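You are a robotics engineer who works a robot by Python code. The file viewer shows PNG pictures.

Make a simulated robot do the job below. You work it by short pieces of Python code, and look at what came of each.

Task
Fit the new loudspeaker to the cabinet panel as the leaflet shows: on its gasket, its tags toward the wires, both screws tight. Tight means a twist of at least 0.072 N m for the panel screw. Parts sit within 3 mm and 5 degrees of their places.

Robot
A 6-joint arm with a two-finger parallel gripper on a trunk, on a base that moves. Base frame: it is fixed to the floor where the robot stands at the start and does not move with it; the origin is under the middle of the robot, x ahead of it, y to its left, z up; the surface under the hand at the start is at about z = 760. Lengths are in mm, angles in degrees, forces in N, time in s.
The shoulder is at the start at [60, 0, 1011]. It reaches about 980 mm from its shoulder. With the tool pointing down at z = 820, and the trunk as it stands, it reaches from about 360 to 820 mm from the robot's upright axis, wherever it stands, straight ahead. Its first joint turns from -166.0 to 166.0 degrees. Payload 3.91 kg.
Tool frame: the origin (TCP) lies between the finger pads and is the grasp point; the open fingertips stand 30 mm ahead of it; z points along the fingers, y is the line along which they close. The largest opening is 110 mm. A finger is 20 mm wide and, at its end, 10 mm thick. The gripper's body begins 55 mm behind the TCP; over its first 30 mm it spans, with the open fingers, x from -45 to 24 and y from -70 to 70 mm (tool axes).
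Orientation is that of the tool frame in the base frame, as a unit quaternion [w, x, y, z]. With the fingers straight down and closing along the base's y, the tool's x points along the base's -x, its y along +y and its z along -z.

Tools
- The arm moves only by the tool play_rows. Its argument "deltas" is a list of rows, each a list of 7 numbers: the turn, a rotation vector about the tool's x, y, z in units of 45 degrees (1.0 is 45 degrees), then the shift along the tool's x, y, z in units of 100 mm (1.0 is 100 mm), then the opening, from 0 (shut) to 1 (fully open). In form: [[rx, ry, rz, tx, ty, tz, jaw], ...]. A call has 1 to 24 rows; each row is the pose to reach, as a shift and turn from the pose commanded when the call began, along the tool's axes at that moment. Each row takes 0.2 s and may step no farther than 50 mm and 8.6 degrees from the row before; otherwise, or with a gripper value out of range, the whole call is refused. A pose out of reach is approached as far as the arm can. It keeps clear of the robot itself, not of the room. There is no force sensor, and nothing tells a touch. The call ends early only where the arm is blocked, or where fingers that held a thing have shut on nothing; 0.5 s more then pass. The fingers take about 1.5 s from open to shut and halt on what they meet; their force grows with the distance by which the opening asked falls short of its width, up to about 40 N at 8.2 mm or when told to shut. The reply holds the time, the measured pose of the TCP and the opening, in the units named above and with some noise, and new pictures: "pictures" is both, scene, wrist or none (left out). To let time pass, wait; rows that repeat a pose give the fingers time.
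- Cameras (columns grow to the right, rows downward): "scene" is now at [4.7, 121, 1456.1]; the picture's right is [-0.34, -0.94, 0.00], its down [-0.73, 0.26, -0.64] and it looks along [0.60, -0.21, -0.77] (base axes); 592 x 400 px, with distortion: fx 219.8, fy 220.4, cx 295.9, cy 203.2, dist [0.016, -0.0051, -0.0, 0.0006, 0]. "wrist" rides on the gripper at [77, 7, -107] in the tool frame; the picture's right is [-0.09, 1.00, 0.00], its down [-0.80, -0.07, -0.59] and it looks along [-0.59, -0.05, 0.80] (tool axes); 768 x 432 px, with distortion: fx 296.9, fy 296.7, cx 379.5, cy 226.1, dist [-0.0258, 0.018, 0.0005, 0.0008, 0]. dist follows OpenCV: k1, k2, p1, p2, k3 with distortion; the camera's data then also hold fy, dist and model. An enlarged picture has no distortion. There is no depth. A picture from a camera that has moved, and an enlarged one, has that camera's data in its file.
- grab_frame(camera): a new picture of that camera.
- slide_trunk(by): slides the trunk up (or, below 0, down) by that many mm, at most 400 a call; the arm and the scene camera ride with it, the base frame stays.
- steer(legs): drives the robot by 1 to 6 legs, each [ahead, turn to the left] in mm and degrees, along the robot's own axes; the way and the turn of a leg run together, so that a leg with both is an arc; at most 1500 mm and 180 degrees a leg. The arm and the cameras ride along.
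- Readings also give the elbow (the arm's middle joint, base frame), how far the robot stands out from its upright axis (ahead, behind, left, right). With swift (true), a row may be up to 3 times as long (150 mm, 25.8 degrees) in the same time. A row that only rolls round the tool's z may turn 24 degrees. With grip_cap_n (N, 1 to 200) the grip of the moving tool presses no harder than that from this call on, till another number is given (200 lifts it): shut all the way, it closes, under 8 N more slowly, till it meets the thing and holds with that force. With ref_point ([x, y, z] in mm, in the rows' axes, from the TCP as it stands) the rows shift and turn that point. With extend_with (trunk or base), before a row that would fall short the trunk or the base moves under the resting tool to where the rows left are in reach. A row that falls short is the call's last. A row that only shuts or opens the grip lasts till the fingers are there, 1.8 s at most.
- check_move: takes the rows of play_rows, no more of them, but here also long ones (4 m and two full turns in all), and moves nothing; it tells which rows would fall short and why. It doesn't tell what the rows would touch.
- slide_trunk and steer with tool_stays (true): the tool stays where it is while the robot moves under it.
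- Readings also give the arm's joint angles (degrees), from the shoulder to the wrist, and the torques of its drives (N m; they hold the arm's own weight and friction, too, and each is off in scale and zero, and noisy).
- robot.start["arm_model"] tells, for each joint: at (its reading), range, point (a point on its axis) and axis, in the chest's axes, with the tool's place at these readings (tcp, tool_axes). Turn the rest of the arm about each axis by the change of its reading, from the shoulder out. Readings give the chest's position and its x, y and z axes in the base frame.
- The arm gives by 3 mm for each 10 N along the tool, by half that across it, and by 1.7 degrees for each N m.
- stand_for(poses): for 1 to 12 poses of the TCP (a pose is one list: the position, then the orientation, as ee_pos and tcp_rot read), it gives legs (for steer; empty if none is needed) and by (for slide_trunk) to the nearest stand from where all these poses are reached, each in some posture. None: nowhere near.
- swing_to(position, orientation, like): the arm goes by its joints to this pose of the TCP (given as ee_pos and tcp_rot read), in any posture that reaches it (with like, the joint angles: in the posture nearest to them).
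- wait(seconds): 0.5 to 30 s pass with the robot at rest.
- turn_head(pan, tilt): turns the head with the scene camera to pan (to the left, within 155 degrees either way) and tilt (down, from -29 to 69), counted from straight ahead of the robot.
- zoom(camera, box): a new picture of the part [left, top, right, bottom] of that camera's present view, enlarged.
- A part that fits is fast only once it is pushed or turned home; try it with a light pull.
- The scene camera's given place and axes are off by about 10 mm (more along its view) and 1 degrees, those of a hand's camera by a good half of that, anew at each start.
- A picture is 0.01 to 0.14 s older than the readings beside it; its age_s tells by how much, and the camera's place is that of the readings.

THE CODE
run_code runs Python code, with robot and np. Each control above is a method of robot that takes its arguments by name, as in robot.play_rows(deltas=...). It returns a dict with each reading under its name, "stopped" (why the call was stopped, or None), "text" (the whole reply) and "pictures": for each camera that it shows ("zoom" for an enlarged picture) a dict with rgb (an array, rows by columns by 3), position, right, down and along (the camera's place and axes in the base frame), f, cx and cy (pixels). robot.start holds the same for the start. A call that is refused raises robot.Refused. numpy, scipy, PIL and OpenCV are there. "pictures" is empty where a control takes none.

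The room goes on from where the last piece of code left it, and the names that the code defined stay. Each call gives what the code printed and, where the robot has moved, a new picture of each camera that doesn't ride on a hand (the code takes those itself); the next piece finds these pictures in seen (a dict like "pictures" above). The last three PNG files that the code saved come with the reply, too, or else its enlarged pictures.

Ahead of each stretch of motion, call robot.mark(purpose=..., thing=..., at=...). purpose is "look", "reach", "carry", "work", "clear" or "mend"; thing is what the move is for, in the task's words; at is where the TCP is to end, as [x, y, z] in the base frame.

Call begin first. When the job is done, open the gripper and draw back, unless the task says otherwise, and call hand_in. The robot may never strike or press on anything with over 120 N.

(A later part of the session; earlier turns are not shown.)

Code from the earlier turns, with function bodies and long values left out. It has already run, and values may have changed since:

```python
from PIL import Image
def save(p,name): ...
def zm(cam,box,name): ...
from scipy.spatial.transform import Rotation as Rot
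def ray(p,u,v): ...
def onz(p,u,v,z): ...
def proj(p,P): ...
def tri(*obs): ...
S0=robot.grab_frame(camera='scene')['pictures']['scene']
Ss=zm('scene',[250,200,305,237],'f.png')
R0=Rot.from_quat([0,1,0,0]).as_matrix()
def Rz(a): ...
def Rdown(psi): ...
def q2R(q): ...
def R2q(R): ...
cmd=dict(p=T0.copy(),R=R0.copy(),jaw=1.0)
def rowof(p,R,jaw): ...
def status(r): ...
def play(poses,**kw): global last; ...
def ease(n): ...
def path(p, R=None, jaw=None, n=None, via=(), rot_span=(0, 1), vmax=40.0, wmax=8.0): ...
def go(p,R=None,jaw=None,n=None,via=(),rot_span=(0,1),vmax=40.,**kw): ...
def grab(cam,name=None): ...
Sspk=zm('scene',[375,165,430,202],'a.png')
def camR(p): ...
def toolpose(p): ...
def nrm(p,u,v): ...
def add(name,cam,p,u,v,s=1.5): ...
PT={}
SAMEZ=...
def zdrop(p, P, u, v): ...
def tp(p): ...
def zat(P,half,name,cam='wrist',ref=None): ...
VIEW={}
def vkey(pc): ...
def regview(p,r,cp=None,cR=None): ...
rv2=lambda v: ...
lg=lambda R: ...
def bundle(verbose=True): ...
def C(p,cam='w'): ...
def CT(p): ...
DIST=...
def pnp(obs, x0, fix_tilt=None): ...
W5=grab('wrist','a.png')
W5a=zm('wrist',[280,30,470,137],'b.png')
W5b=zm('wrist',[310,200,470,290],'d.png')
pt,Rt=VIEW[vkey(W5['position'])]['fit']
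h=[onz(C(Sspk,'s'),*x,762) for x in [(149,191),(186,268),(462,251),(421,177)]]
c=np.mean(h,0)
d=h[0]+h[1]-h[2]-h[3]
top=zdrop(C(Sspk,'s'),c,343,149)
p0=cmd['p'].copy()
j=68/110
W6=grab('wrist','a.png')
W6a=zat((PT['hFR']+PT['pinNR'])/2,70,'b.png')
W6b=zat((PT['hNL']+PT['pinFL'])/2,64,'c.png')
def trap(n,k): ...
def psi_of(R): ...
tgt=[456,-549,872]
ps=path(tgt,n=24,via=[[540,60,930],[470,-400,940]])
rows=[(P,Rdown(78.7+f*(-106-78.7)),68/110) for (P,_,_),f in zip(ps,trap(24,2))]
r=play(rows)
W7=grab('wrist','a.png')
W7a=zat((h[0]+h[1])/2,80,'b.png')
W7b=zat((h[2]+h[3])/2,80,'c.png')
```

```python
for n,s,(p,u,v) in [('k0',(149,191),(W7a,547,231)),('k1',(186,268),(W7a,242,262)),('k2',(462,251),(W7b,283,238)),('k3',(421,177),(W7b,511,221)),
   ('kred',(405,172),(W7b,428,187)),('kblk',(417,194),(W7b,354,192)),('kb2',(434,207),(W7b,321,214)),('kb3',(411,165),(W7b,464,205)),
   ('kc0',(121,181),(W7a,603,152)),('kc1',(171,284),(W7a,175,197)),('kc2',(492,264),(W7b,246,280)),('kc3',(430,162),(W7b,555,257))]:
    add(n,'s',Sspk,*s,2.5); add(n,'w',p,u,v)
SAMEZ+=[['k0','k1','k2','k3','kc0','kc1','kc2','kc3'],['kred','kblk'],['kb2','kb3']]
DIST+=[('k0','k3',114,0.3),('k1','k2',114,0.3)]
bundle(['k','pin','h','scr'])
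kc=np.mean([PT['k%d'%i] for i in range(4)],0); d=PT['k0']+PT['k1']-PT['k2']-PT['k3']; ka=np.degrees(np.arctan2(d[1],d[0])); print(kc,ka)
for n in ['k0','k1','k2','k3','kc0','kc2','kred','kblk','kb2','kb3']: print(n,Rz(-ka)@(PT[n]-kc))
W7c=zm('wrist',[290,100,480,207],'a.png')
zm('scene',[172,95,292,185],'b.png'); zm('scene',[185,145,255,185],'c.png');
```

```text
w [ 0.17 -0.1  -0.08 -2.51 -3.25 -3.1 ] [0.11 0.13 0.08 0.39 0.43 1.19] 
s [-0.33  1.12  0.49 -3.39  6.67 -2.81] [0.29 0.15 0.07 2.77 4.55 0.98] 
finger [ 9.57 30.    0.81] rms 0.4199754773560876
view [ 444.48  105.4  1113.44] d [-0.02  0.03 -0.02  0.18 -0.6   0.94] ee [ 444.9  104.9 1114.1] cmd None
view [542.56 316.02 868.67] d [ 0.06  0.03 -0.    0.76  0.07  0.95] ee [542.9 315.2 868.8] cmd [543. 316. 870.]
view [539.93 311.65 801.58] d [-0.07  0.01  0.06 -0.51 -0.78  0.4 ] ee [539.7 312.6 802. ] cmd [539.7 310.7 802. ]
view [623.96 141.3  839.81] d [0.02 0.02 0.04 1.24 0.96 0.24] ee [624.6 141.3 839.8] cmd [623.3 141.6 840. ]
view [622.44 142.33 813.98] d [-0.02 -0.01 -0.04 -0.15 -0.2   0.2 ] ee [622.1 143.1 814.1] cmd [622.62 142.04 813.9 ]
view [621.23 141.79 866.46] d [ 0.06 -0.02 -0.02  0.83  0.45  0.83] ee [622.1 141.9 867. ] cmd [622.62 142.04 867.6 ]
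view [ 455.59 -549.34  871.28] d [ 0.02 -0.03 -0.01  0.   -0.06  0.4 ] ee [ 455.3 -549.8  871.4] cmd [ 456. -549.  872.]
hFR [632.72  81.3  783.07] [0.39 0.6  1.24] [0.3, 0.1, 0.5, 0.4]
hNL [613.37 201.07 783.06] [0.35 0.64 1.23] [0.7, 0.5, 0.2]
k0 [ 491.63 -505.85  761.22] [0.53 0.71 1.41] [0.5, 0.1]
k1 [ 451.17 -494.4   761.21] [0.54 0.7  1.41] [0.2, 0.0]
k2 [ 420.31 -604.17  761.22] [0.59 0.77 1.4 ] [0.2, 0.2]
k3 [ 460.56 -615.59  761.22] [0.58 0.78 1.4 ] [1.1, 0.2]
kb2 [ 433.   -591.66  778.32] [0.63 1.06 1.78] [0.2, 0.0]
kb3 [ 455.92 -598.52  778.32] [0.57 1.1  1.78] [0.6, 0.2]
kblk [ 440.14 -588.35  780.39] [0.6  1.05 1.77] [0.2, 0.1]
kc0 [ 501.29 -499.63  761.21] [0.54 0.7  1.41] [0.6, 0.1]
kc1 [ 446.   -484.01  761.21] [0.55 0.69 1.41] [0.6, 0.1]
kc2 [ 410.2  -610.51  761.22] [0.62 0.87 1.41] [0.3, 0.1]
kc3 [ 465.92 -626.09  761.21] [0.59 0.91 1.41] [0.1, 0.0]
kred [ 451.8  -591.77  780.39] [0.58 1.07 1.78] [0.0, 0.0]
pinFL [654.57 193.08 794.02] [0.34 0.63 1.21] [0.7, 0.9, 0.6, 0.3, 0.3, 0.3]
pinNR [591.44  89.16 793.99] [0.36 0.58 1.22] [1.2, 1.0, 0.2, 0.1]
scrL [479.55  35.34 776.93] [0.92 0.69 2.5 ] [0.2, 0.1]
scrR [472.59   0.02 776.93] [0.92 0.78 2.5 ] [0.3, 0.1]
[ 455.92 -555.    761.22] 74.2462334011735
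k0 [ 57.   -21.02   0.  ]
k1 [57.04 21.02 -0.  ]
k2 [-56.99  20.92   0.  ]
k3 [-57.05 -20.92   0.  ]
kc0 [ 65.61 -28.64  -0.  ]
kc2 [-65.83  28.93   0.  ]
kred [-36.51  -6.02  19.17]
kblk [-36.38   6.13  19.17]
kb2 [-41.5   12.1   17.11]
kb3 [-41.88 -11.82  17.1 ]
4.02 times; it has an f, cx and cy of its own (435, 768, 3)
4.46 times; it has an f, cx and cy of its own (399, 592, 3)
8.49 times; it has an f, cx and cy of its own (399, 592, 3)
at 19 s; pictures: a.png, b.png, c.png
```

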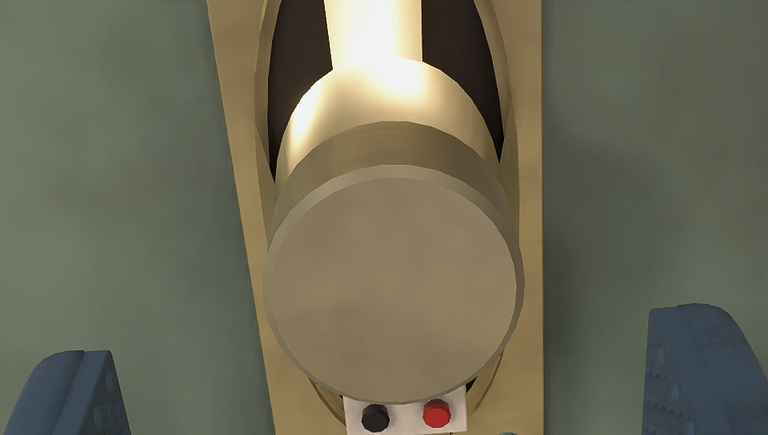

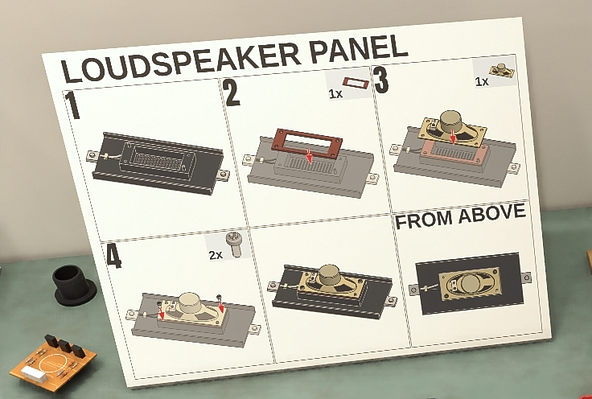

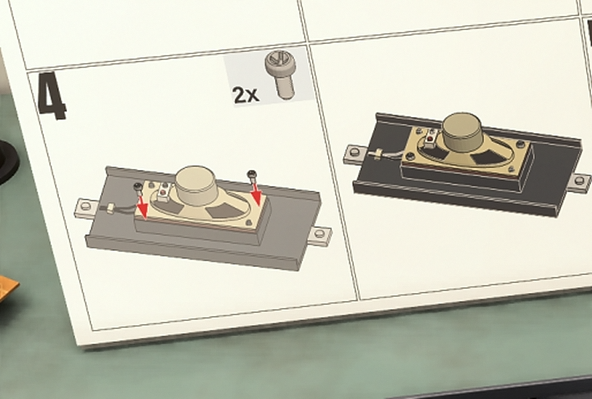

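```python
for z in (800,802,804,806):
    a=onz(C(W7c),392,175,z); b=onz(C(W7c),394,400,z); l=onz(C(W7c),271,290,z); rr=onz(C(W7c),516,285,z)
    print(z,Rz(-ka)@((a+b)/2-kc),np.linalg.norm(a-b),Rz(-ka)@((l+rr)/2-kc),np.linalg.norm(l-rr))
print(zdrop(C(Sspk,'s'),kc,343,149))
print('magnet bottom',zdrop(C(W7c),kc+Rz(ka)@[20,0,0],388,121))
print('hole dia',np.linalg.norm(onz(C(W7a),521,232,761.2)-onz(C(W7a),573,230,761.2)))
```

```text
800 [-0.23  0.2  38.78] 40.27389067856756 [ 0.98  0.07 38.78] 40.074494268079036
802 [ 0.74  0.16 40.78] 39.82393244009759 [ 1.94  0.03 40.78] 39.626763777067985
804 [ 1.71  0.12 42.78] 39.373974201627504 [ 2.9  -0.01 42.78] 39.17903328605703
806 [ 2.68  0.08 44.78] 38.92401596315763 [ 3.86 -0.04 44.78] 38.73130279504598
[ 456.34 -554.72  801.67]
magnet bottom [ 462.19 -536.02  774.78]
hole dia 7.07957177826055
at 19 s; pictures: none, as the robot has not moved
```

```python
tgt=[456.2,-554.8,812.5]; Rk=Rdown(ka-180)
robot.mark(purpose='reach',thing='loudspeaker',at=tgt)
rows=path(tgt,Rk,jaw=56/110,n=6,via=[[456.2,-554.8,850]])+[(tgt,Rk,0.0)]
r=play(rows,grip_cap_n=32)
W8=grab('wrist','a.png'); tp(W8); regview(W8,r,cmd['p'].copy(),cmd['R'].copy())
W8a=zm('wrist',[280,30,470,137],'b.png'); W8b=zm('wrist',[300,170,490,277],'c.png')
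```

```text
t 21.8 pos [455.1, -555.3, 811.9] ypr [-105.94    0.14   -0.18] grip 0.3 stopped None
  cmd [ 456.2 -554.8  812.5] [-105.75    0.      0.  ] J [54.5, 57.2, 0.0, 67.5, 0.0, 55.5, 51.4] tq [-0.28, -27.93, 0.96, -6.87, -0.04, -0.04, -0.04] chest [0.7, 0.3, 1010.9]
tool [ 454.28 -554.21  812.04] [-105.89    0.21   -0.12] tip [ 454.25 -554.09  782.04]
4.00 times; it has an f, cx and cy of its own (435, 768, 3)
4.03 times; it has an f, cx and cy of its own (435, 768, 3)
at 22 s; pictures: scene, a.png, b.png, c.png
```

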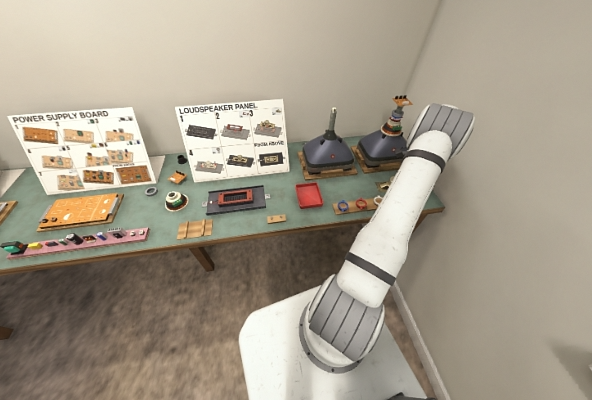

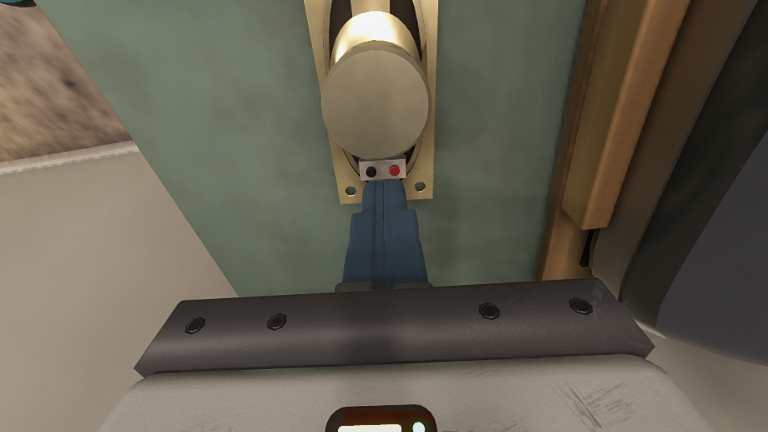

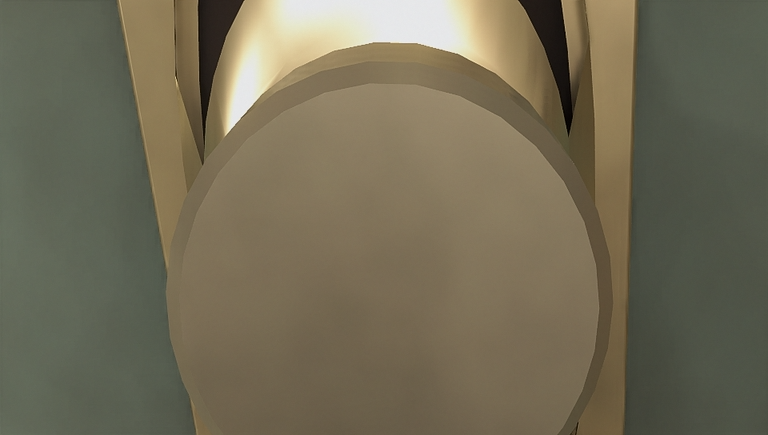

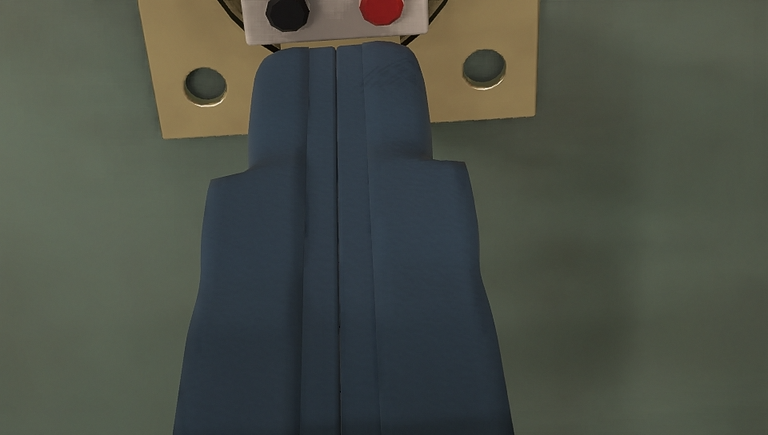

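```python
bundle(False)
a=onz(C(W8b),205,87,761.2); b=onz(C(W8b),484,69,761.2); print(a,b,np.linalg.norm(a-b))
e1=onz(C(W8b),162,139,761.2); e2=onz(C(W8a),118,0,761.2); f1=onz(C(W8b),535,116,761.2); f2=onz(C(W8a),637,0,761.2)
for u,v in((e1,e2),(f1,f2)): d=v-u; print(u,v,np.degrees(np.arctan2(d[1],d[0])))
print('magnet',onz(C(W8),375,105,800.5))
print('stand ref',tri((C(W7),535,184),(C(W8),585,231)))
print(r['text'])
zm('scene',[325,160,425,227],'a.png'); W8c=zm('wrist',[280,0,480,210],'b.png')
```

```text
w [ 0.17 -0.1  -0.08 -2.51 -3.25 -3.1 ] [0.11 0.13 0.08 0.39 0.43 1.19] 
s [-0.33  1.12  0.49 -3.39  6.67 -2.81] [0.29 0.15 0.07 2.77 4.55 0.98] 
finger [ 9.57 30.    0.81] rms 0.4245889533815921
view [ 444.48  105.4  1113.44] d [-0.02  0.03 -0.02  0.18 -0.6   0.94] ee [ 444.9  104.9 1114.1] cmd None
view [542.56 316.02 868.67] d [ 0.06  0.03 -0.    0.76  0.07  0.95] ee [542.9 315.2 868.8] cmd [543. 316. 870.]
view [539.93 311.65 801.58] d [-0.07  0.01  0.06 -0.51 -0.78  0.4 ] ee [539.7 312.6 802. ] cmd [539.7 310.7 802. ]
view [623.96 141.3  839.81] d [0.02 0.02 0.04 1.24 0.96 0.24] ee [624.6 141.3 839.8] cmd [623.3 141.6 840. ]
view [622.44 142.33 813.98] d [-0.02 -0.01 -0.04 -0.15 -0.2   0.2 ] ee [622.1 143.1 814.1] cmd [622.62 142.04 813.9 ]
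view [621.23 141.79 866.46] d [ 0.06 -0.02 -0.02  0.83  0.45  0.83] ee [622.1 141.9 867. ] cmd [622.62 142.04 867.6 ]
view [ 455.59 -549.34  871.28] d [ 0.02 -0.03 -0.01  0.   -0.06  0.4 ] ee [ 455.3 -549.8  871.4] cmd [ 456. -549.  872.]
view [ 454.98 -554.76  812.07] d [-0.02  0.02 -0.02  0.7  -0.56  0.03] ee [ 455.1 -555.3  811.9] cmd [ 456.2 -554.8  812.5]
[ 432.94 -555.03  761.2 ] [ 473.26 -567.02  761.2 ] 42.07103532024601
[ 422.86 -561.1   761.2 ] [ 449.33 -472.6   761.2 ] 73.34793955606646
[ 478.28 -577.64  761.2 ] [ 503.3  -493.23  761.2 ] 73.4894400602077
magnet [ 469.42 -504.64  800.5 ]
stand ref (array([ 545.97, -597.97,  801.25]), [0.02, 0.02])
t: 21.8
ee_pos: [455.1, -555.3, 811.9]
tcp_rot: [-0.002, 0.798, 0.602, 0.0]
grip_width: 0.3
joint angles: [54.5, 57.2, 0.0, 67.5, 0.0, 55.5, 51.4]
joint torques: [-0.28, -27.93, 0.96, -6.87, -0.04, -0.04, -0.04]
elbow: [267.4, -291.4, 1196.2]
joints allow a turn about the tool's z of: [120.0, -220.0]
trunk travel left (down, up): [-436.0, 174.0]
robot x, y, heading: [-1.0, -1.5, 0.5]
stands out: [516.0, 260.0, 263.0, 614.0]
chest position: [0.7, 0.3, 1010.9]
chest axes: [[1.0, 0.0, -0.0001], [0.0, 1.0, 0.0001], [0.0001, -0.0001, 1.0]]
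head pan, tilt: [-19.7, 50.4]
5.96 times; it has an f, cx and cy of its own (399, 592, 3)
2.05 times; it has an f, cx and cy of its own (435, 768, 3)
at 22 s; pictures: a.png, b.png
```

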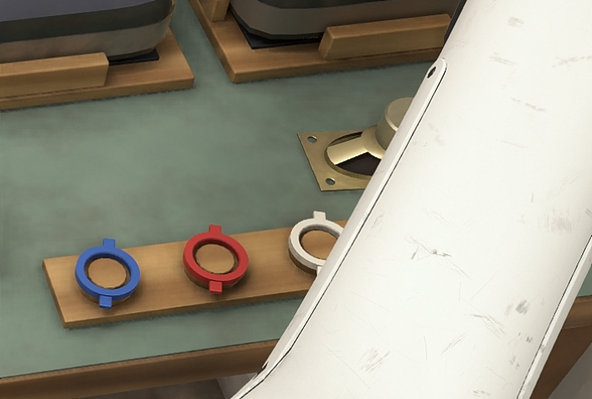

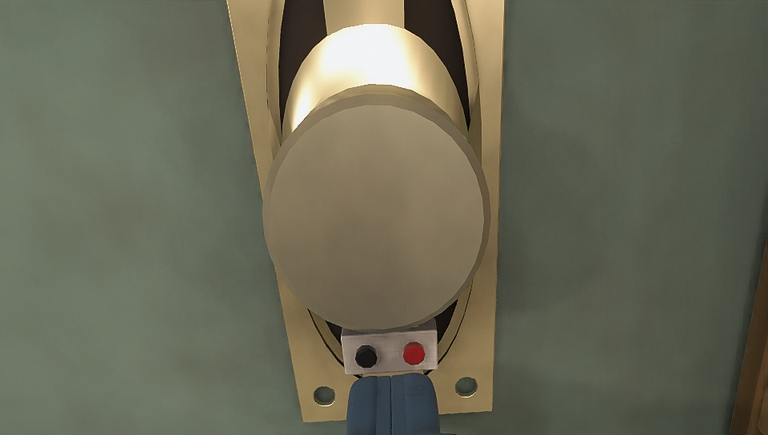

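```python
ka=73.43; kc=(a+b)/2+Rz(ka)@[57,0,0]; print(kc)
tgt=[kc[0]+0.5,kc[1],812.0]; Rk=Rdown(ka-180)
robot.mark(purpose='mend',thing='loudspeaker',at=tgt)
p0=cmd['p'].copy(); j=58/110
rows=[(p0,cmd['R'],j)]+[(P,R,j) for P,R,_ in path(tgt,Rk,n=6,via=[(p0+tgt)/2+[0,0,8]])]
r=play(rows)
W9=grab('wrist','a.png'); tp(W9); regview(W9,r,cmd['p'].copy(),cmd['R'].copy())
W9a=zm('wrist',[280,30,470,137],'b.png'); W9b=zm('wrist',[290,170,490,283],'c.png')
```

```text
[ 469.35 -506.39  761.2 ]
t 24.4 pos [469.1, -506.5, 811.9] ypr [-106.42    0.05   -0.25] grip 57.7 stopped None
  cmd [ 469.85 -506.39  812.  ] [-106.57    0.      0.  ] J [51.0, 52.8, 0.0, 76.5, -0.1, 50.8, 55.5] tq [0.16, -26.32, 0.35, -6.75, 0.05, 0.04, -0.08] chest [0.8, 0.4, 1010.9]
tool [ 468.69 -505.81  811.74] [-106.35   -0.01   -0.23] tip [ 468.58 -505.79  781.74]
4.00 times; it has an f, cx and cy of its own (435, 768, 3)
3.83 times; it has an f, cx and cy of its own (435, 768, 3)
at 24 s; pictures: scene, a.png, b.png, c.png
```

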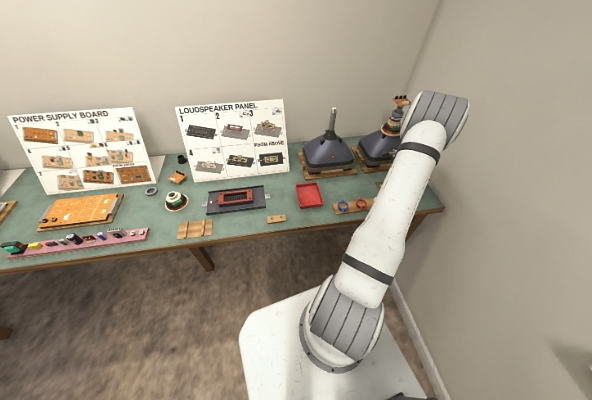

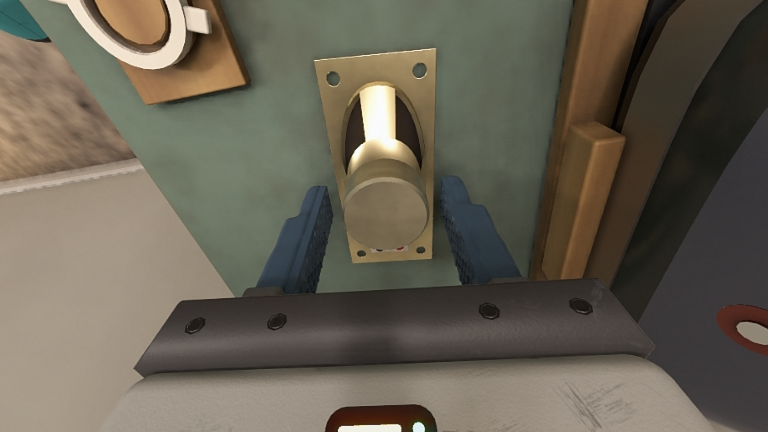

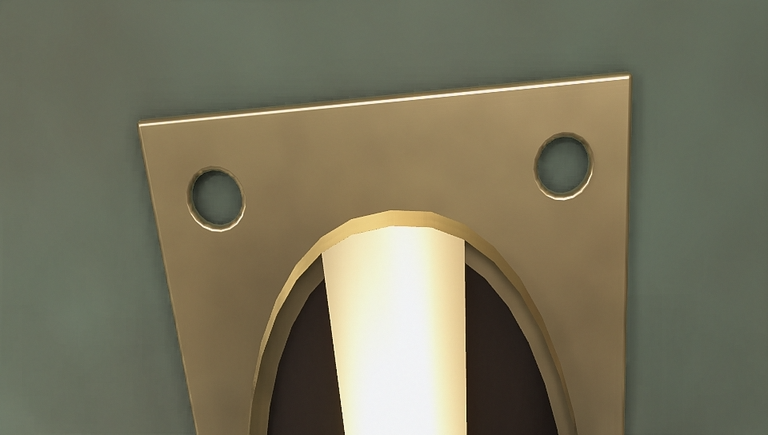

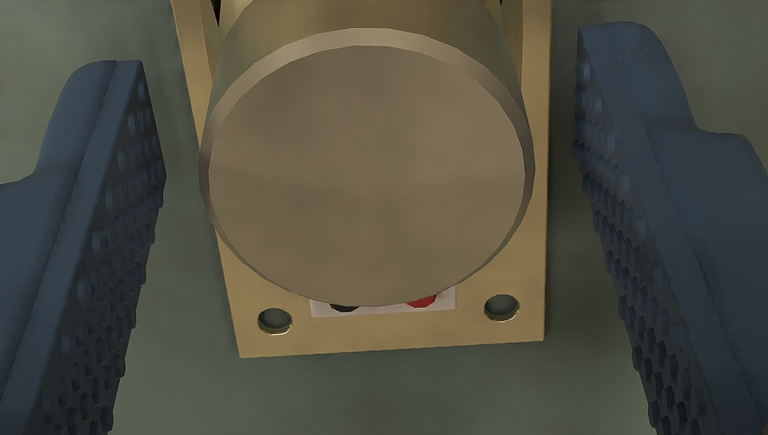

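```python
kx,kr=pnp([(CT(W9a),216,199,(57,-21,0)),(CT(W9a),564,166,(57,21,0)),(CT(W9b),275,321,(-57,-21,0)),(CT(W9b),502,308,(-57,21,0))],[0,0,0,0,0,50])
print('speaker in tool',kx,kr)
assert abs(kx[3])<2 and abs(kx[4])<2
robot.mark(purpose='mend',thing='loudspeaker',at=cmd['p'].tolist())
r=play([(cmd['p'],cmd['R'],0.0)],grip_cap_n=25)
W10=grab('wrist','a.png'); tp(W10)
W10a=zm('wrist',[280,30,470,137],'b.png'); W10b=zm('wrist',[290,170,490,283],'c.png')
```

```text
speaker in tool [-0.52  0.04  0.06 -0.5   0.4  50.74] [-0.02 -0.06 -0.    0.06  0.04  0.03 -0.01 -0.02]
t 25.6 pos [469.3, -506.6, 811.6] ypr [-106.42    0.14   -0.18] grip 42.1 stopped None
  cmd [ 469.85 -506.39  812.  ] [-106.57    0.      0.  ] J [51.0, 52.9, 0.0, 76.5, -0.1, 50.8, 55.5] tq [-0.24, -26.72, 0.66, -5.99, -0.16, -0.31, -0.01] chest [0.7, 0.4, 1010.9]
tool [ 468.81 -505.9   811.43] [-106.36   -0.     -0.22] tip [ 468.7  -505.86  781.43]
4.00 times; it has an f, cx and cy of its own (435, 768, 3)
3.83 times; it has an f, cx and cy of its own (435, 768, 3)
at 26 s; pictures: scene, a.png, b.png, c.png
```

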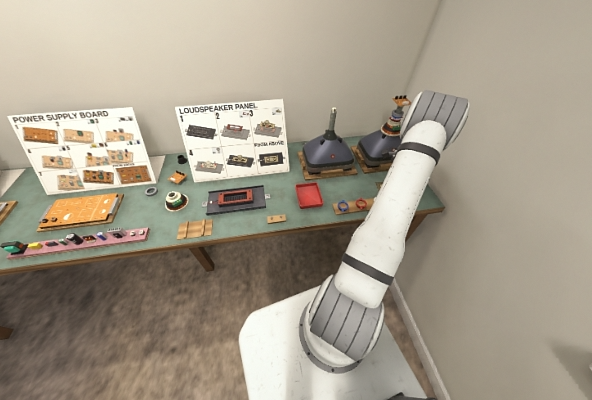

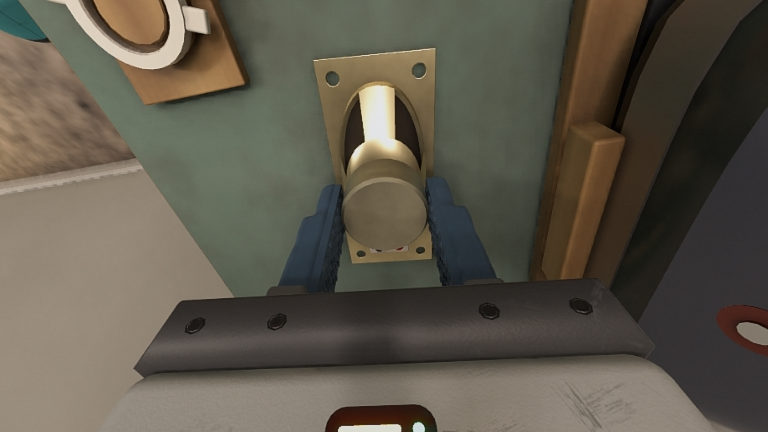

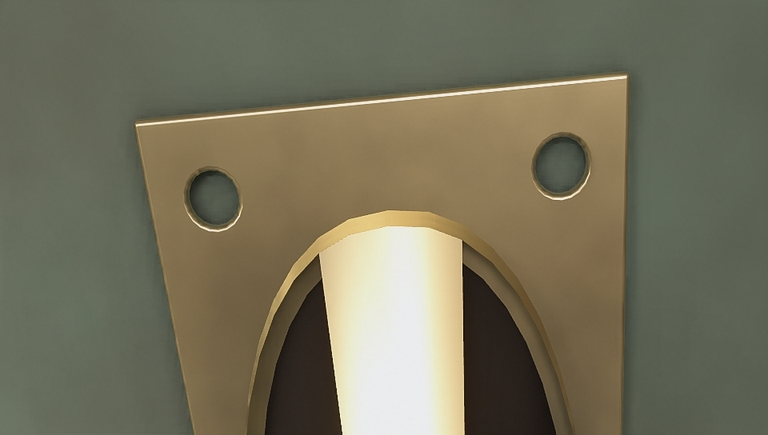

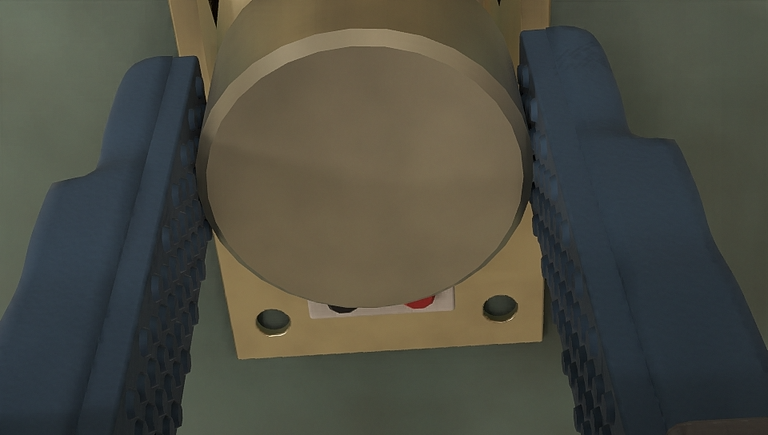

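```python
seat=np.mean([PT[n] for n in ['pinFL','pinNR','hNL','hFR']],0); d=PT['pinFL']+PT['hNL']-PT['pinNR']-PT['hFR']; sa=np.degrees(np.arctan2(d[1],d[0])); print(seat,sa)
Rs=Rdown(sa); tgt=seat-Rs@[-0.5,0,0]; tgt[2]=860
robot.mark(purpose='carry',thing='loudspeaker',at=[tgt[0],tgt[1],839])
r=go(cmd['p']+[0,0,50],n=4)
assert r['stopped'] is None and r['grip_width']>38
p0=psi_of(cmd['R'])
ps=path(tgt,n=24,via=[[455,-400,925],[530,60,915]])
rows=[(P,Rdown(p0+f*(sa-p0)),0.0) for (P,_,_),f in zip(ps,trap(24,2))]
r=play(rows)
W11=grab('wrist','a.png'); tp(W11); regview(W11,r,cmd['p'].copy(),cmd['R'].copy())
W11a=zm('wrist',[280,25,470,132],'b.png'); W11b=zm('wrist',[310,205,470,295],'c.png'); S11=zm('scene',[205,165,270,215],'d.png')
```

```text
[623.03 141.15 788.53] 78.92751384841536
t 26.9 pos [470.4, -505.6, 861.8] ypr [-106.42    0.14   -0.18] grip 42.1 stopped None
  cmd [ 469.85 -506.39  862.  ] [-106.57    0.      0.  ] J [51.0, 48.9, 0.0, 75.8, -0.1, 55.6, 55.5] tq [-0.39, -27.02, 0.55, -7.33, -0.01, 0.02, -0.03] chest [0.8, 0.2, 1010.9]
t 32.2 pos [622.5, 141.3, 858.1] ypr [78.8   0.02  0.16] grip 42.1 stopped None
  cmd [622.93 140.66 860.  ] [78.93  0.    0.  ] J [-14.1, 40.1, 0.0, 93.6, 0.1, 46.5, -64.9] tq [0.26, -24.64, 0.6, -6.3, -0.03, -0.16, -0.08] chest [0.8, 0.5, 1010.9]
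tool [621.02 140.41 858.72] [78.84  0.04  0.24] tip [620.89 140.42 828.72]
4.00 times; it has an f, cx and cy of its own (435, 768, 3)
4.79 times; it has an f, cx and cy of its own (435, 768, 3)
8.00 times; it has an f, cx and cy of its own (399, 592, 3)
at 32 s; pictures: scene, b.png, c.png, d.png
```

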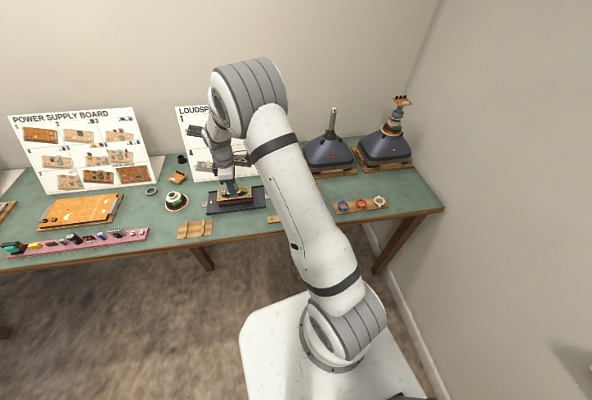

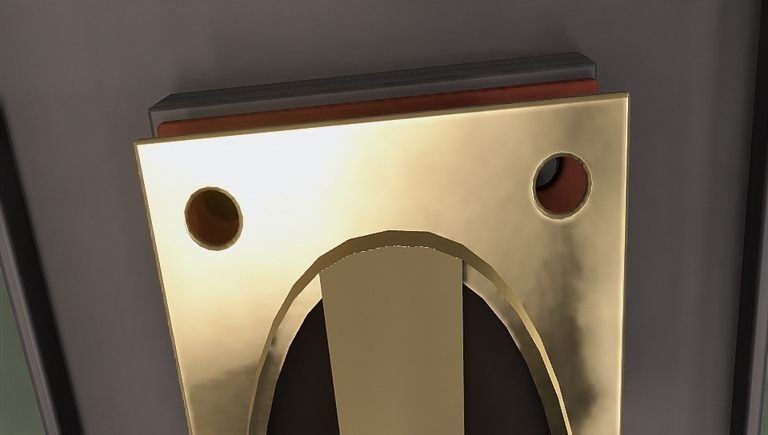

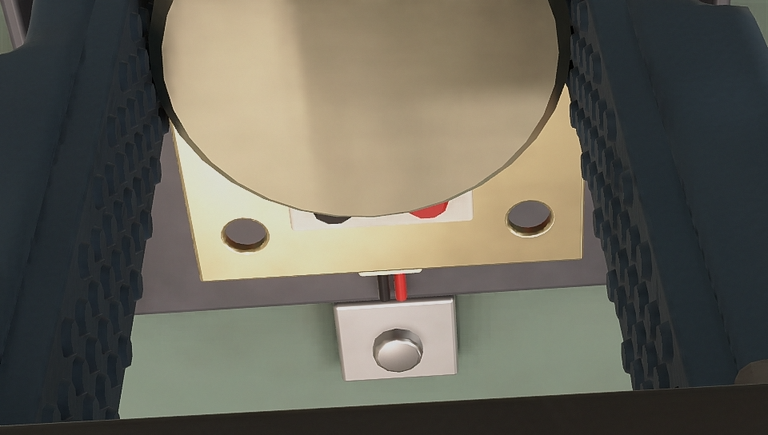

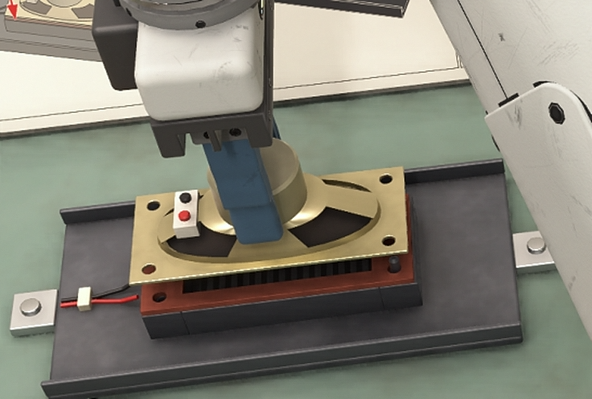

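```python
add('cFR','w',W11a,149,110); add('cNR','w',W11a,596,63)
for n,u,v in [('tab1',457,374),('tab2',345,380),('tab3',335,302),('tab4',454,296),('boltL',398,355)]: add(n,'w',W11b,u,v)
add('tab3','w',W6b,338,411); add('tab4','w',W6b,484,402)
bundle(['pin','h','c','tab'])
kx,kr=pnp([(CT(W11a),213.5,218.5,(57,-21,0)),(CT(W11a),562,186,(57,21,0)),(CT(W11b),245,236,(-57,-21,0)),(CT(W11b),529,219,(-57,21,0))],[0,0,0,0,0,50])
print('speaker in tool',kx,kr)
pt,Rt=VIEW[vkey(W11['position'])]['fit']
for n,m in [('pinFL',(-57,-21,0)),('pinNR',(57,21,0)),('hNL',(-57,21,0)),('hFR',(57,-21,0))]:
    print(n,PT[n]-(pt+Rt@(rv2(kx[:3])@np.array(m,float)+kx[3:])))
```

```text
w [ 0.17 -0.12 -0.08 -2.46 -3.26 -3.14] [0.11 0.12 0.08 0.38 0.42 1.17] 
s [-0.33  1.12  0.49 -3.38  6.54 -2.72] [0.28 0.15 0.07 2.76 4.51 0.98] 
finger [ 9.57 30.    0.82] rms 0.4397545054032029
view [ 444.46  105.41 1113.44] d [-0.02  0.04 -0.01  0.16 -0.59  0.94] ee [ 444.9  104.9 1114.1] cmd None
view [542.53 315.98 868.63] d [ 0.05  0.04 -0.    0.73  0.03  0.91] ee [542.9 315.2 868.8] cmd [543. 316. 870.]
view [539.9  311.6  801.54] d [-0.07  0.02  0.06 -0.54 -0.83  0.36] ee [539.7 312.6 802. ] cmd [539.7 310.7 802. ]
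view [623.98 141.26 839.78] d [0.02 0.02 0.05 1.27 0.92 0.21] ee [624.6 141.3 839.8] cmd [623.3 141.6 840. ]
view [622.47 142.29 813.95] d [-0.02 -0.01 -0.04 -0.12 -0.24  0.17] ee [622.1 143.1 814.1] cmd [622.62 142.04 813.9 ]
view [621.25 141.74 866.46] d [ 0.07 -0.02 -0.02  0.85  0.4   0.82] ee [622.1 141.9 867. ] cmd [622.62 142.04 867.6 ]
view [ 455.59 -549.35  871.28] d [ 0.02 -0.03 -0.01 -0.   -0.07  0.4 ] ee [ 455.3 -549.8  871.4] cmd [ 456. -549.  872.]
view [ 454.98 -554.76  812.07] d [-0.02  0.02 -0.02  0.7  -0.56  0.03] ee [ 455.1 -555.3  811.9] cmd [ 456.2 -554.8  812.5]
view [ 469.08 -506.21  811.86] d [ 0.02  0.   -0.02  0.39 -0.39  0.11] ee [ 469.1 -506.5  811.9] cmd [ 469.85 -506.39  812.  ]
view [622.07 141.02 858.86] d [ 0.01 -0.03 -0.03  1.05  0.61  0.14] ee [622.5 141.3 858.1] cmd [622.93 140.66 860.  ]
cFL [665.11 200.93 783.04] [0.55 0.67 1.22] [1.5, 0.5]
cFR [639.34  69.81 783.03] [0.38 0.56 1.22] [0.4, 0.9, 0.2, 0.2, 0.3, 0.1]
cNL [606.8  212.55 783.03] [0.42 0.6  1.22] [0.7, 0.4, 0.3]
cNR [580.94  81.27 783.03] [0.33 0.55 1.22] [0.2, 0.6, 0.5, 0.4, 0.1, 0.2]
hFR [632.73  81.24 783.04] [0.36 0.59 1.22] [0.2, 0.1, 0.5, 0.4]
hNL [613.4  201.02 783.03] [0.33 0.63 1.22] [0.7, 0.5, 0.2]
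pinFL [654.6  193.   794.03] [0.31 0.61 1.19] [0.8, 0.6, 0.6, 0.3, 0.3, 0.3]
pinNR [591.45  89.1  794.  ] [0.34 0.57 1.2 ] [1.2, 1.1, 0.2, 0.0]
tab1 [638.16 277.34 764.36] [0.41 0.65 1.23] [1.0, 0.6, 0.4, 0.4, 1.1]
tab2 [660.89 272.79 764.37] [0.44 0.65 1.23] [1.3, 0.7, 0.1, 0.5, 0.8]
tab3 [656.69 251.77 764.32] [0.39 0.63 1.23] [1.2, 0.8, 0.4, 0.5, 1.4, 0.1]
tab4 [633.7  256.42 764.33] [0.36 0.63 1.22] [0.4, 0.5, 0.2, 0.3, 0.6, 0.2]
speaker in tool [-0.22 -0.13  0.16 -0.37  0.08 50.41] [ 0.06  0.11 -0.03 -0.06 -0.28 -0.05  0.24 -0.01]
pinFL [  0.91  -0.16 -14.37]
pinNR [  1.38  -0.57 -14.51]
hNL [  0.89  -0.41 -25.68]
hFR [  1.49  -0.16 -25.15]
at 32 s; pictures: none, as the robot has not moved
```

```python
tgt=cmd['p']+[0.8,-0.3,0]; tgt[2]=838.6
robot.mark(purpose='carry',thing='loudspeaker',at=tgt.tolist())
r=go(tgt,n=7,via=[[tgt[0],tgt[1],858]])
W12=grab('wrist','a.png'); tp(W12); regview(W12,r,None,None)
W12a=zm('wrist',[280,25,470,132],'b.png'); W12b=zm('wrist',[310,205,470,295],'c.png'); S12=zm('scene',[205,170,270,215],'d.png')
```

```text
t 33.9 pos [623.7, 140.8, 840.4] ypr [78.8  -0.09 -0.07] grip 42.1 stopped None
  cmd [623.73 140.36 838.6 ] [78.93  0.    0.  ] J [-14.1, 42.0, 0.0, 93.8, -0.1, 44.2, -64.7] tq [-0.89, -21.95, 0.24, -4.54, 0.2, -0.02, -0.08] chest [0.7, 0.4, 1011.0]
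tool [623.44 140.38 839.54] [78.71  0.04  0.05] tip [623.41 140.36 809.54]
4.00 times; it has an f, cx and cy of its own (435, 768, 3)
4.79 times; it has an f, cx and cy of its own (435, 768, 3)
8.88 times; it has an f, cx and cy of its own (399, 592, 3)
at 34 s; pictures: scene, b.png, c.png, d.png
```

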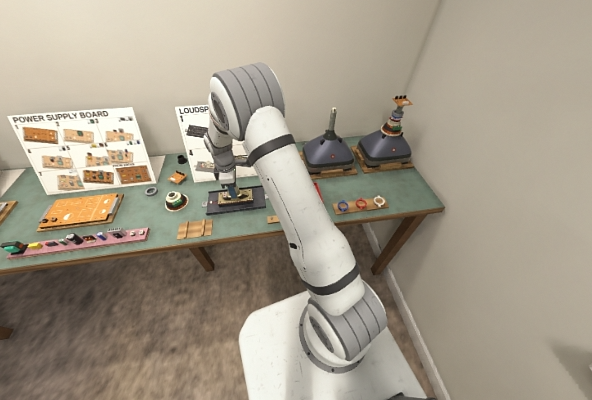

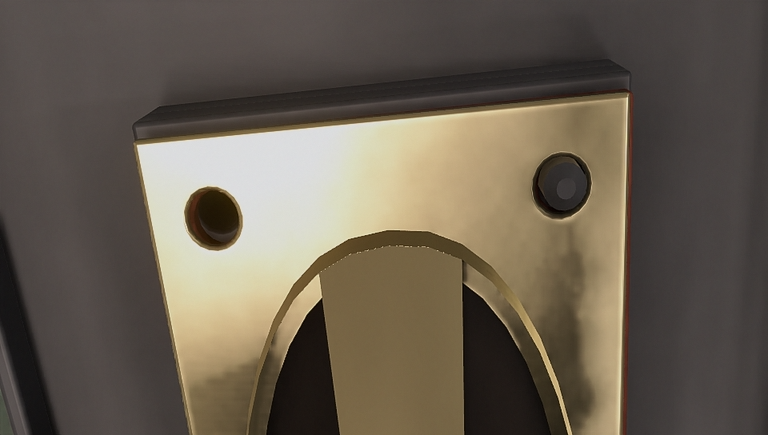

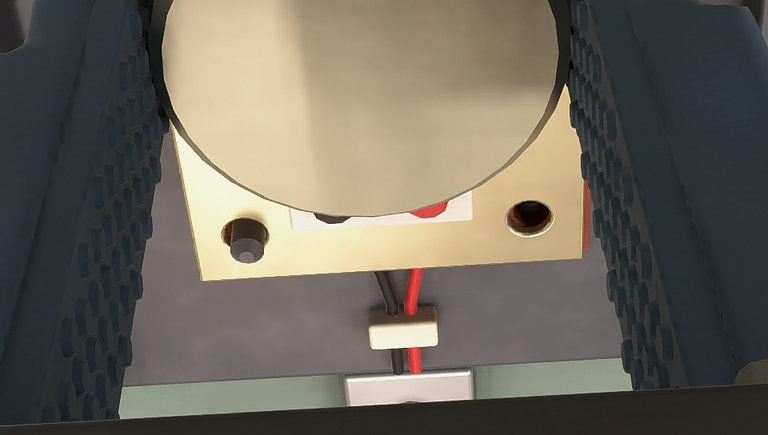

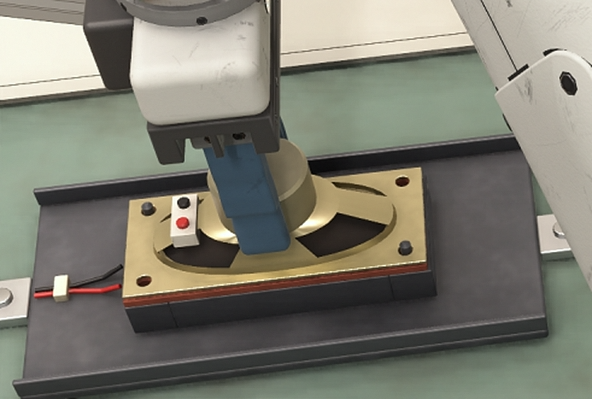

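```python
def inframe(p,o,R):
    q=dict(p); q['position']=R.T@(np.array(p['position'])-o)
    for k in('right','down','along'): q[k]=R.T@np.array(p[k])
    return q
kc0=np.mean([PT['k%d'%i] for i in range(4)],0); Rk0=Rz(74.25)
flip=np.diag([1,-1,-1.])
A7a=inframe(C(W7a),kc0,Rk0); A7c=inframe(C(W7c),kc0,Rk0); AS=inframe(C(Sspk,'s'),kc0,Rk0); A7b=inframe(C(W7b),kc0,Rk0)
A12=inframe(CT(W12a),kx[3:],rv2(kx[:3])@flip)
print('rib far',tri((A7a,460,296),(AS,179,207),(A12,462,259)))
print('rib near',tri((A7a,335,309),(AS,194,236),(A12,319,273)))
for uv in [(400,230),(350,240),(310,268),(280,310),(258,370),(248,430),(440,235),(480,258),(515,297),(545,352),(570,425)]:
    P=onz(A12,*uv,0); print(uv,P,min(np.hypot(P[0]-57,abs(P[1])-21),99))
print('rib top',tri((A7c,331,69),(AS,256,213)),tri((A7c,423,61),(AS,241,186)))
S12a=zm('scene',[232,183,262,203],'a.png'); S12b=zm('scene',[212,186,242,206],'b.png'); 
Image.fromarray(Ss['rgb']).crop((200,160,370,240)).resize((1020,480),Image.BICUBIC).save('c.png')
```

```text
rib far (array([50.61, -8.57,  3.68]), [0.1, 0.21, 0.11])
rib near (array([50.85,  8.6 ,  4.71]), [0.04, 0.1, 0.05])
(400, 230) [53.85 -1.37  0.  ] 19.87617270065328
(350, 240) [53.26  4.81  0.  ] 16.62068255614213
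(310, 268) [50.52 10.09  0.  ] 12.687790167654915
(280, 310) [45.96 14.51  0.  ] 12.807586872219863
(258, 370) [38.89 18.44  0.  ] 18.29082412595819
(248, 430) [31.26 21.    0.  ] 25.737698602391795
(440, 235) [52.89 -6.18  0.  ] 15.37875654757143
(480, 258) [ 49.9  -10.91   0.  ] 12.33747947800583
(515, 297) [ 45.03 -15.06   0.  ] 13.365097581260887
(545, 352) [ 38.05 -18.71   0.  ] 19.088464412046214
(570, 425) [ 28.37 -21.89   0.  ] 28.64492145124218
rib top (array([29.68,  7.95, 15.52]), [0.37, 0.37]) (array([29.63, -7.34, 15.24]), [0.25, 0.25])
15.81 times; it has an f, cx and cy of its own (399, 592, 3)
15.81 times; it has an f, cx and cy of its own (399, 592, 3)
at 34 s; pictures: a.png, b.png, c.png
```

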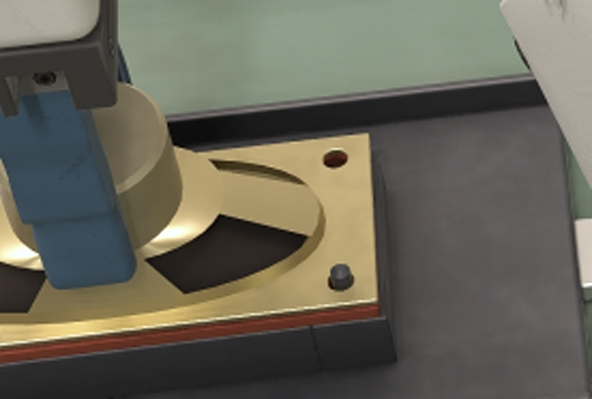

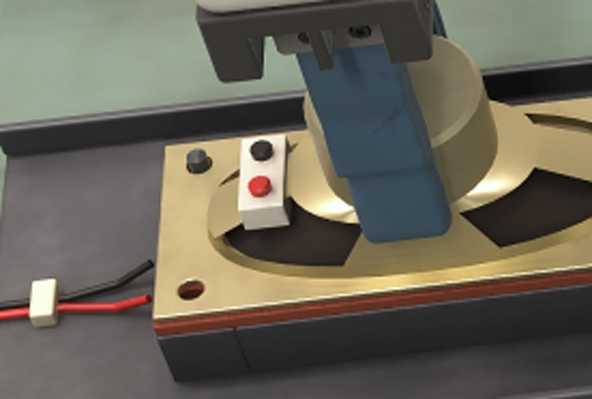

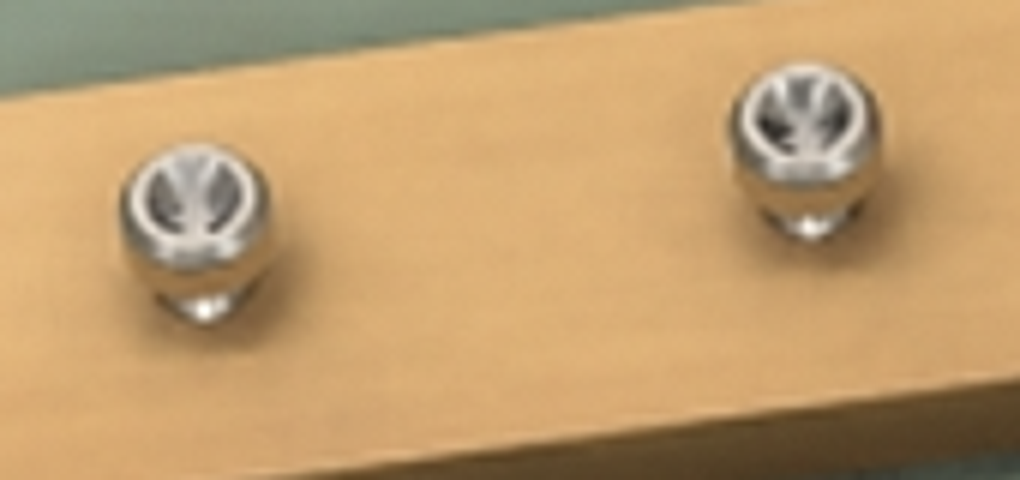

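```python
ims=[robot.zoom(camera='scene',box=[294,137,314,151])['pictures']['zoom'] for i in range(3)]
Image.fromarray(np.mean([i['rgb'] for i in ims],0).astype('uint8')).save('a.png')
zm('scene',[335,120,385,154],'b.png')
zm('scene',[0,140,60,270],'c.png');
```

```text
11.78 times; it has an f, cx and cy of its own (399, 592, 3)
3.11 times; it has an f, cx and cy of its own (399, 592, 3)
at 34 s; pictures: a.png, b.png, c.png
```

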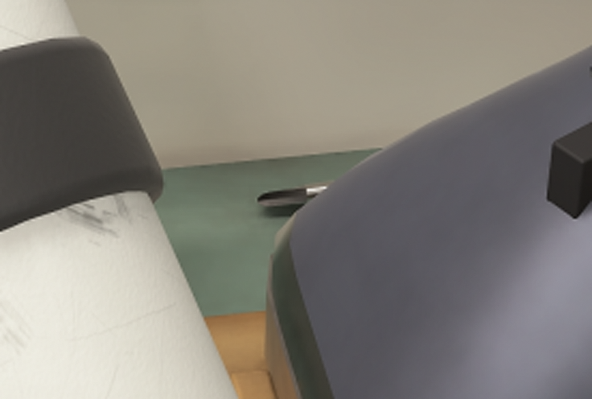

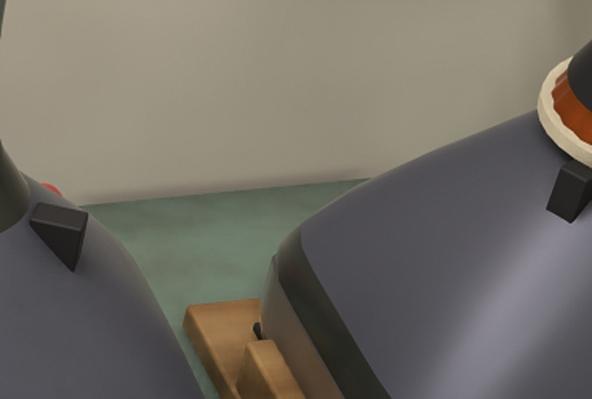

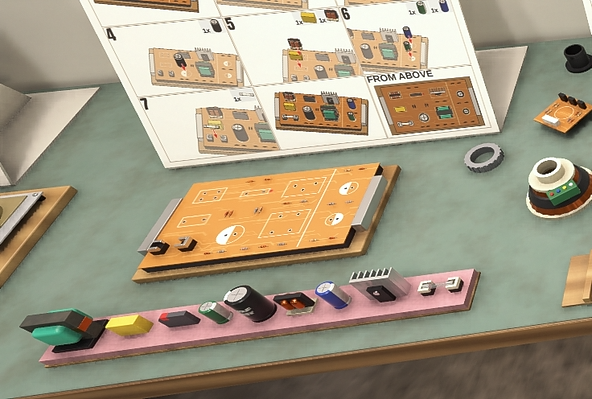

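```python
p0=cmd['p'].copy(); j=56/110
robot.mark(purpose='clear',thing='loudspeaker',at=(p0+[0,0,40]).tolist())
r=play([(p0,cmd['R'],j)]+[(P,R,j) for P,R,_ in path(p0+[0,0,40],n=3)])
W13=grab('wrist'); regview(W13,r,cmd['p'].copy(),cmd['R'].copy())
W13a=zat((PT['hFR']+PT['pinNR'])/2,64,'a.png'); W13b=zat((PT['hNL']+PT['pinFL'])/2,64,'b.png')
tgt=[479.5,35.3,835]
robot.mark(purpose='reach',thing='panel screw',at=tgt)
a0=psi_of(cmd['R']); n=13
ps=path(tgt,n=n,via=[[580,110,895],[479.5,35.3,890]])
r=play([(P,Rdown(a0+f*(169-a0)),j+f*(24/110-j)) for (P,_,_),f in zip(ps,trap(n,2))])
W14=grab('wrist','c.png'); tp(W14); regview(W14,r,cmd['p'].copy(),cmd['R'].copy())
```

```text
t 35.6 pos [623.6, 140.6, 877.5] ypr [78.8  -0.09 -0.07] grip 56.1 stopped None
  cmd [623.73 140.36 878.6 ] [78.93  0.    0.  ] J [-14.0, 38.4, 0.0, 93.2, 0.0, 48.2, -64.8] tq [0.32, -22.61, 0.53, -6.59, 0.0, 0.03, -0.14] chest [0.9, 0.4, 1010.9]
t 38.6 pos [479.3, 35.8, 834.6] ypr [168.98   0.     0.  ] grip 24.2 stopped None
  cmd [479.5  35.3 835. ] [169.   0.   0.] J [-5.0, 27.1, 0.0, 125.3, -0.1, 27.6, -164.0] tq [-0.69, -17.33, 0.41, -4.45, -0.07, 0.0, -0.05] chest [0.8, 0.4, 1010.9]
tool [478.7   36.35 833.34] [168.98   0.04   0.07] tip [478.71  36.31 803.34]
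at 39 s; pictures: scene, a.png, b.png, c.png
```

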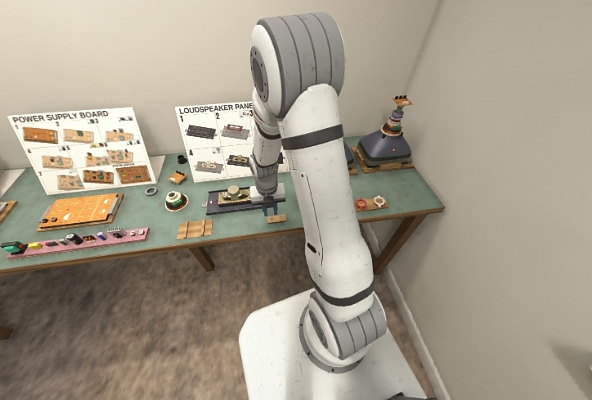

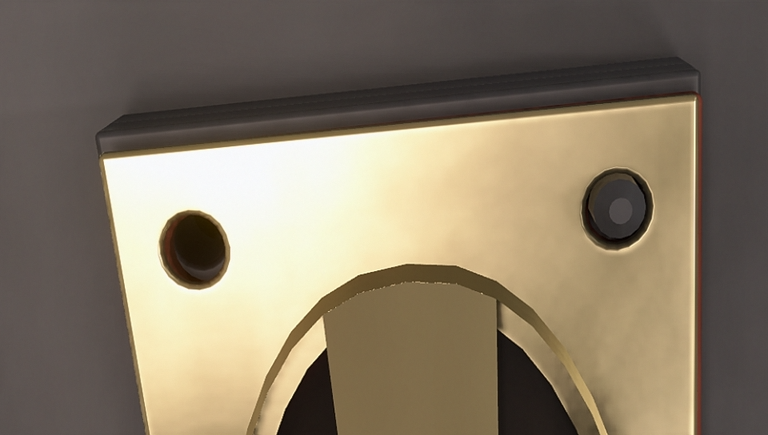

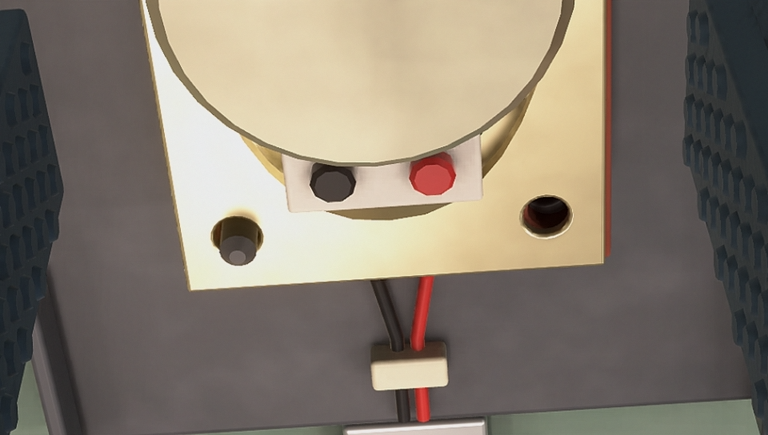

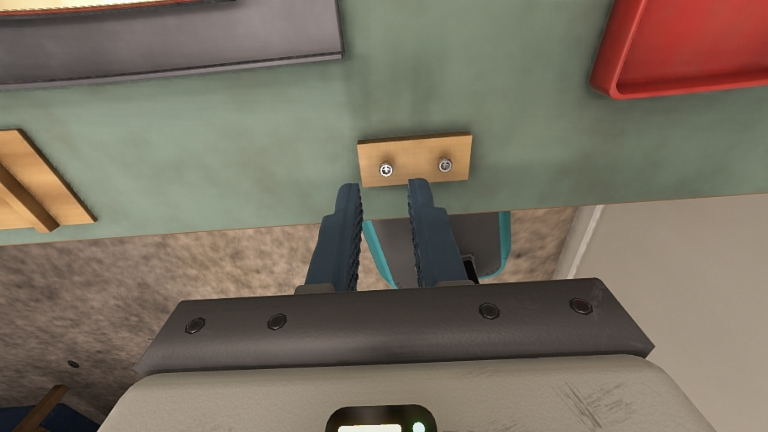

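```python
W14a=zm('wrist',[350,125,478,197],'a.png'); W14b=zm('wrist',[322,155,450,227],'b.png'); S14=zm('scene',[255,200,297,228],'c.png')
```

```text
5.97 times; it has an f, cx and cy of its own (435, 768, 3)
5.98 times; it has an f, cx and cy of its own (435, 768, 3)
14.10 times; it has an f, cx and cy of its own (399, 592, 3)
at 39 s; pictures: a.png, b.png, c.png
```

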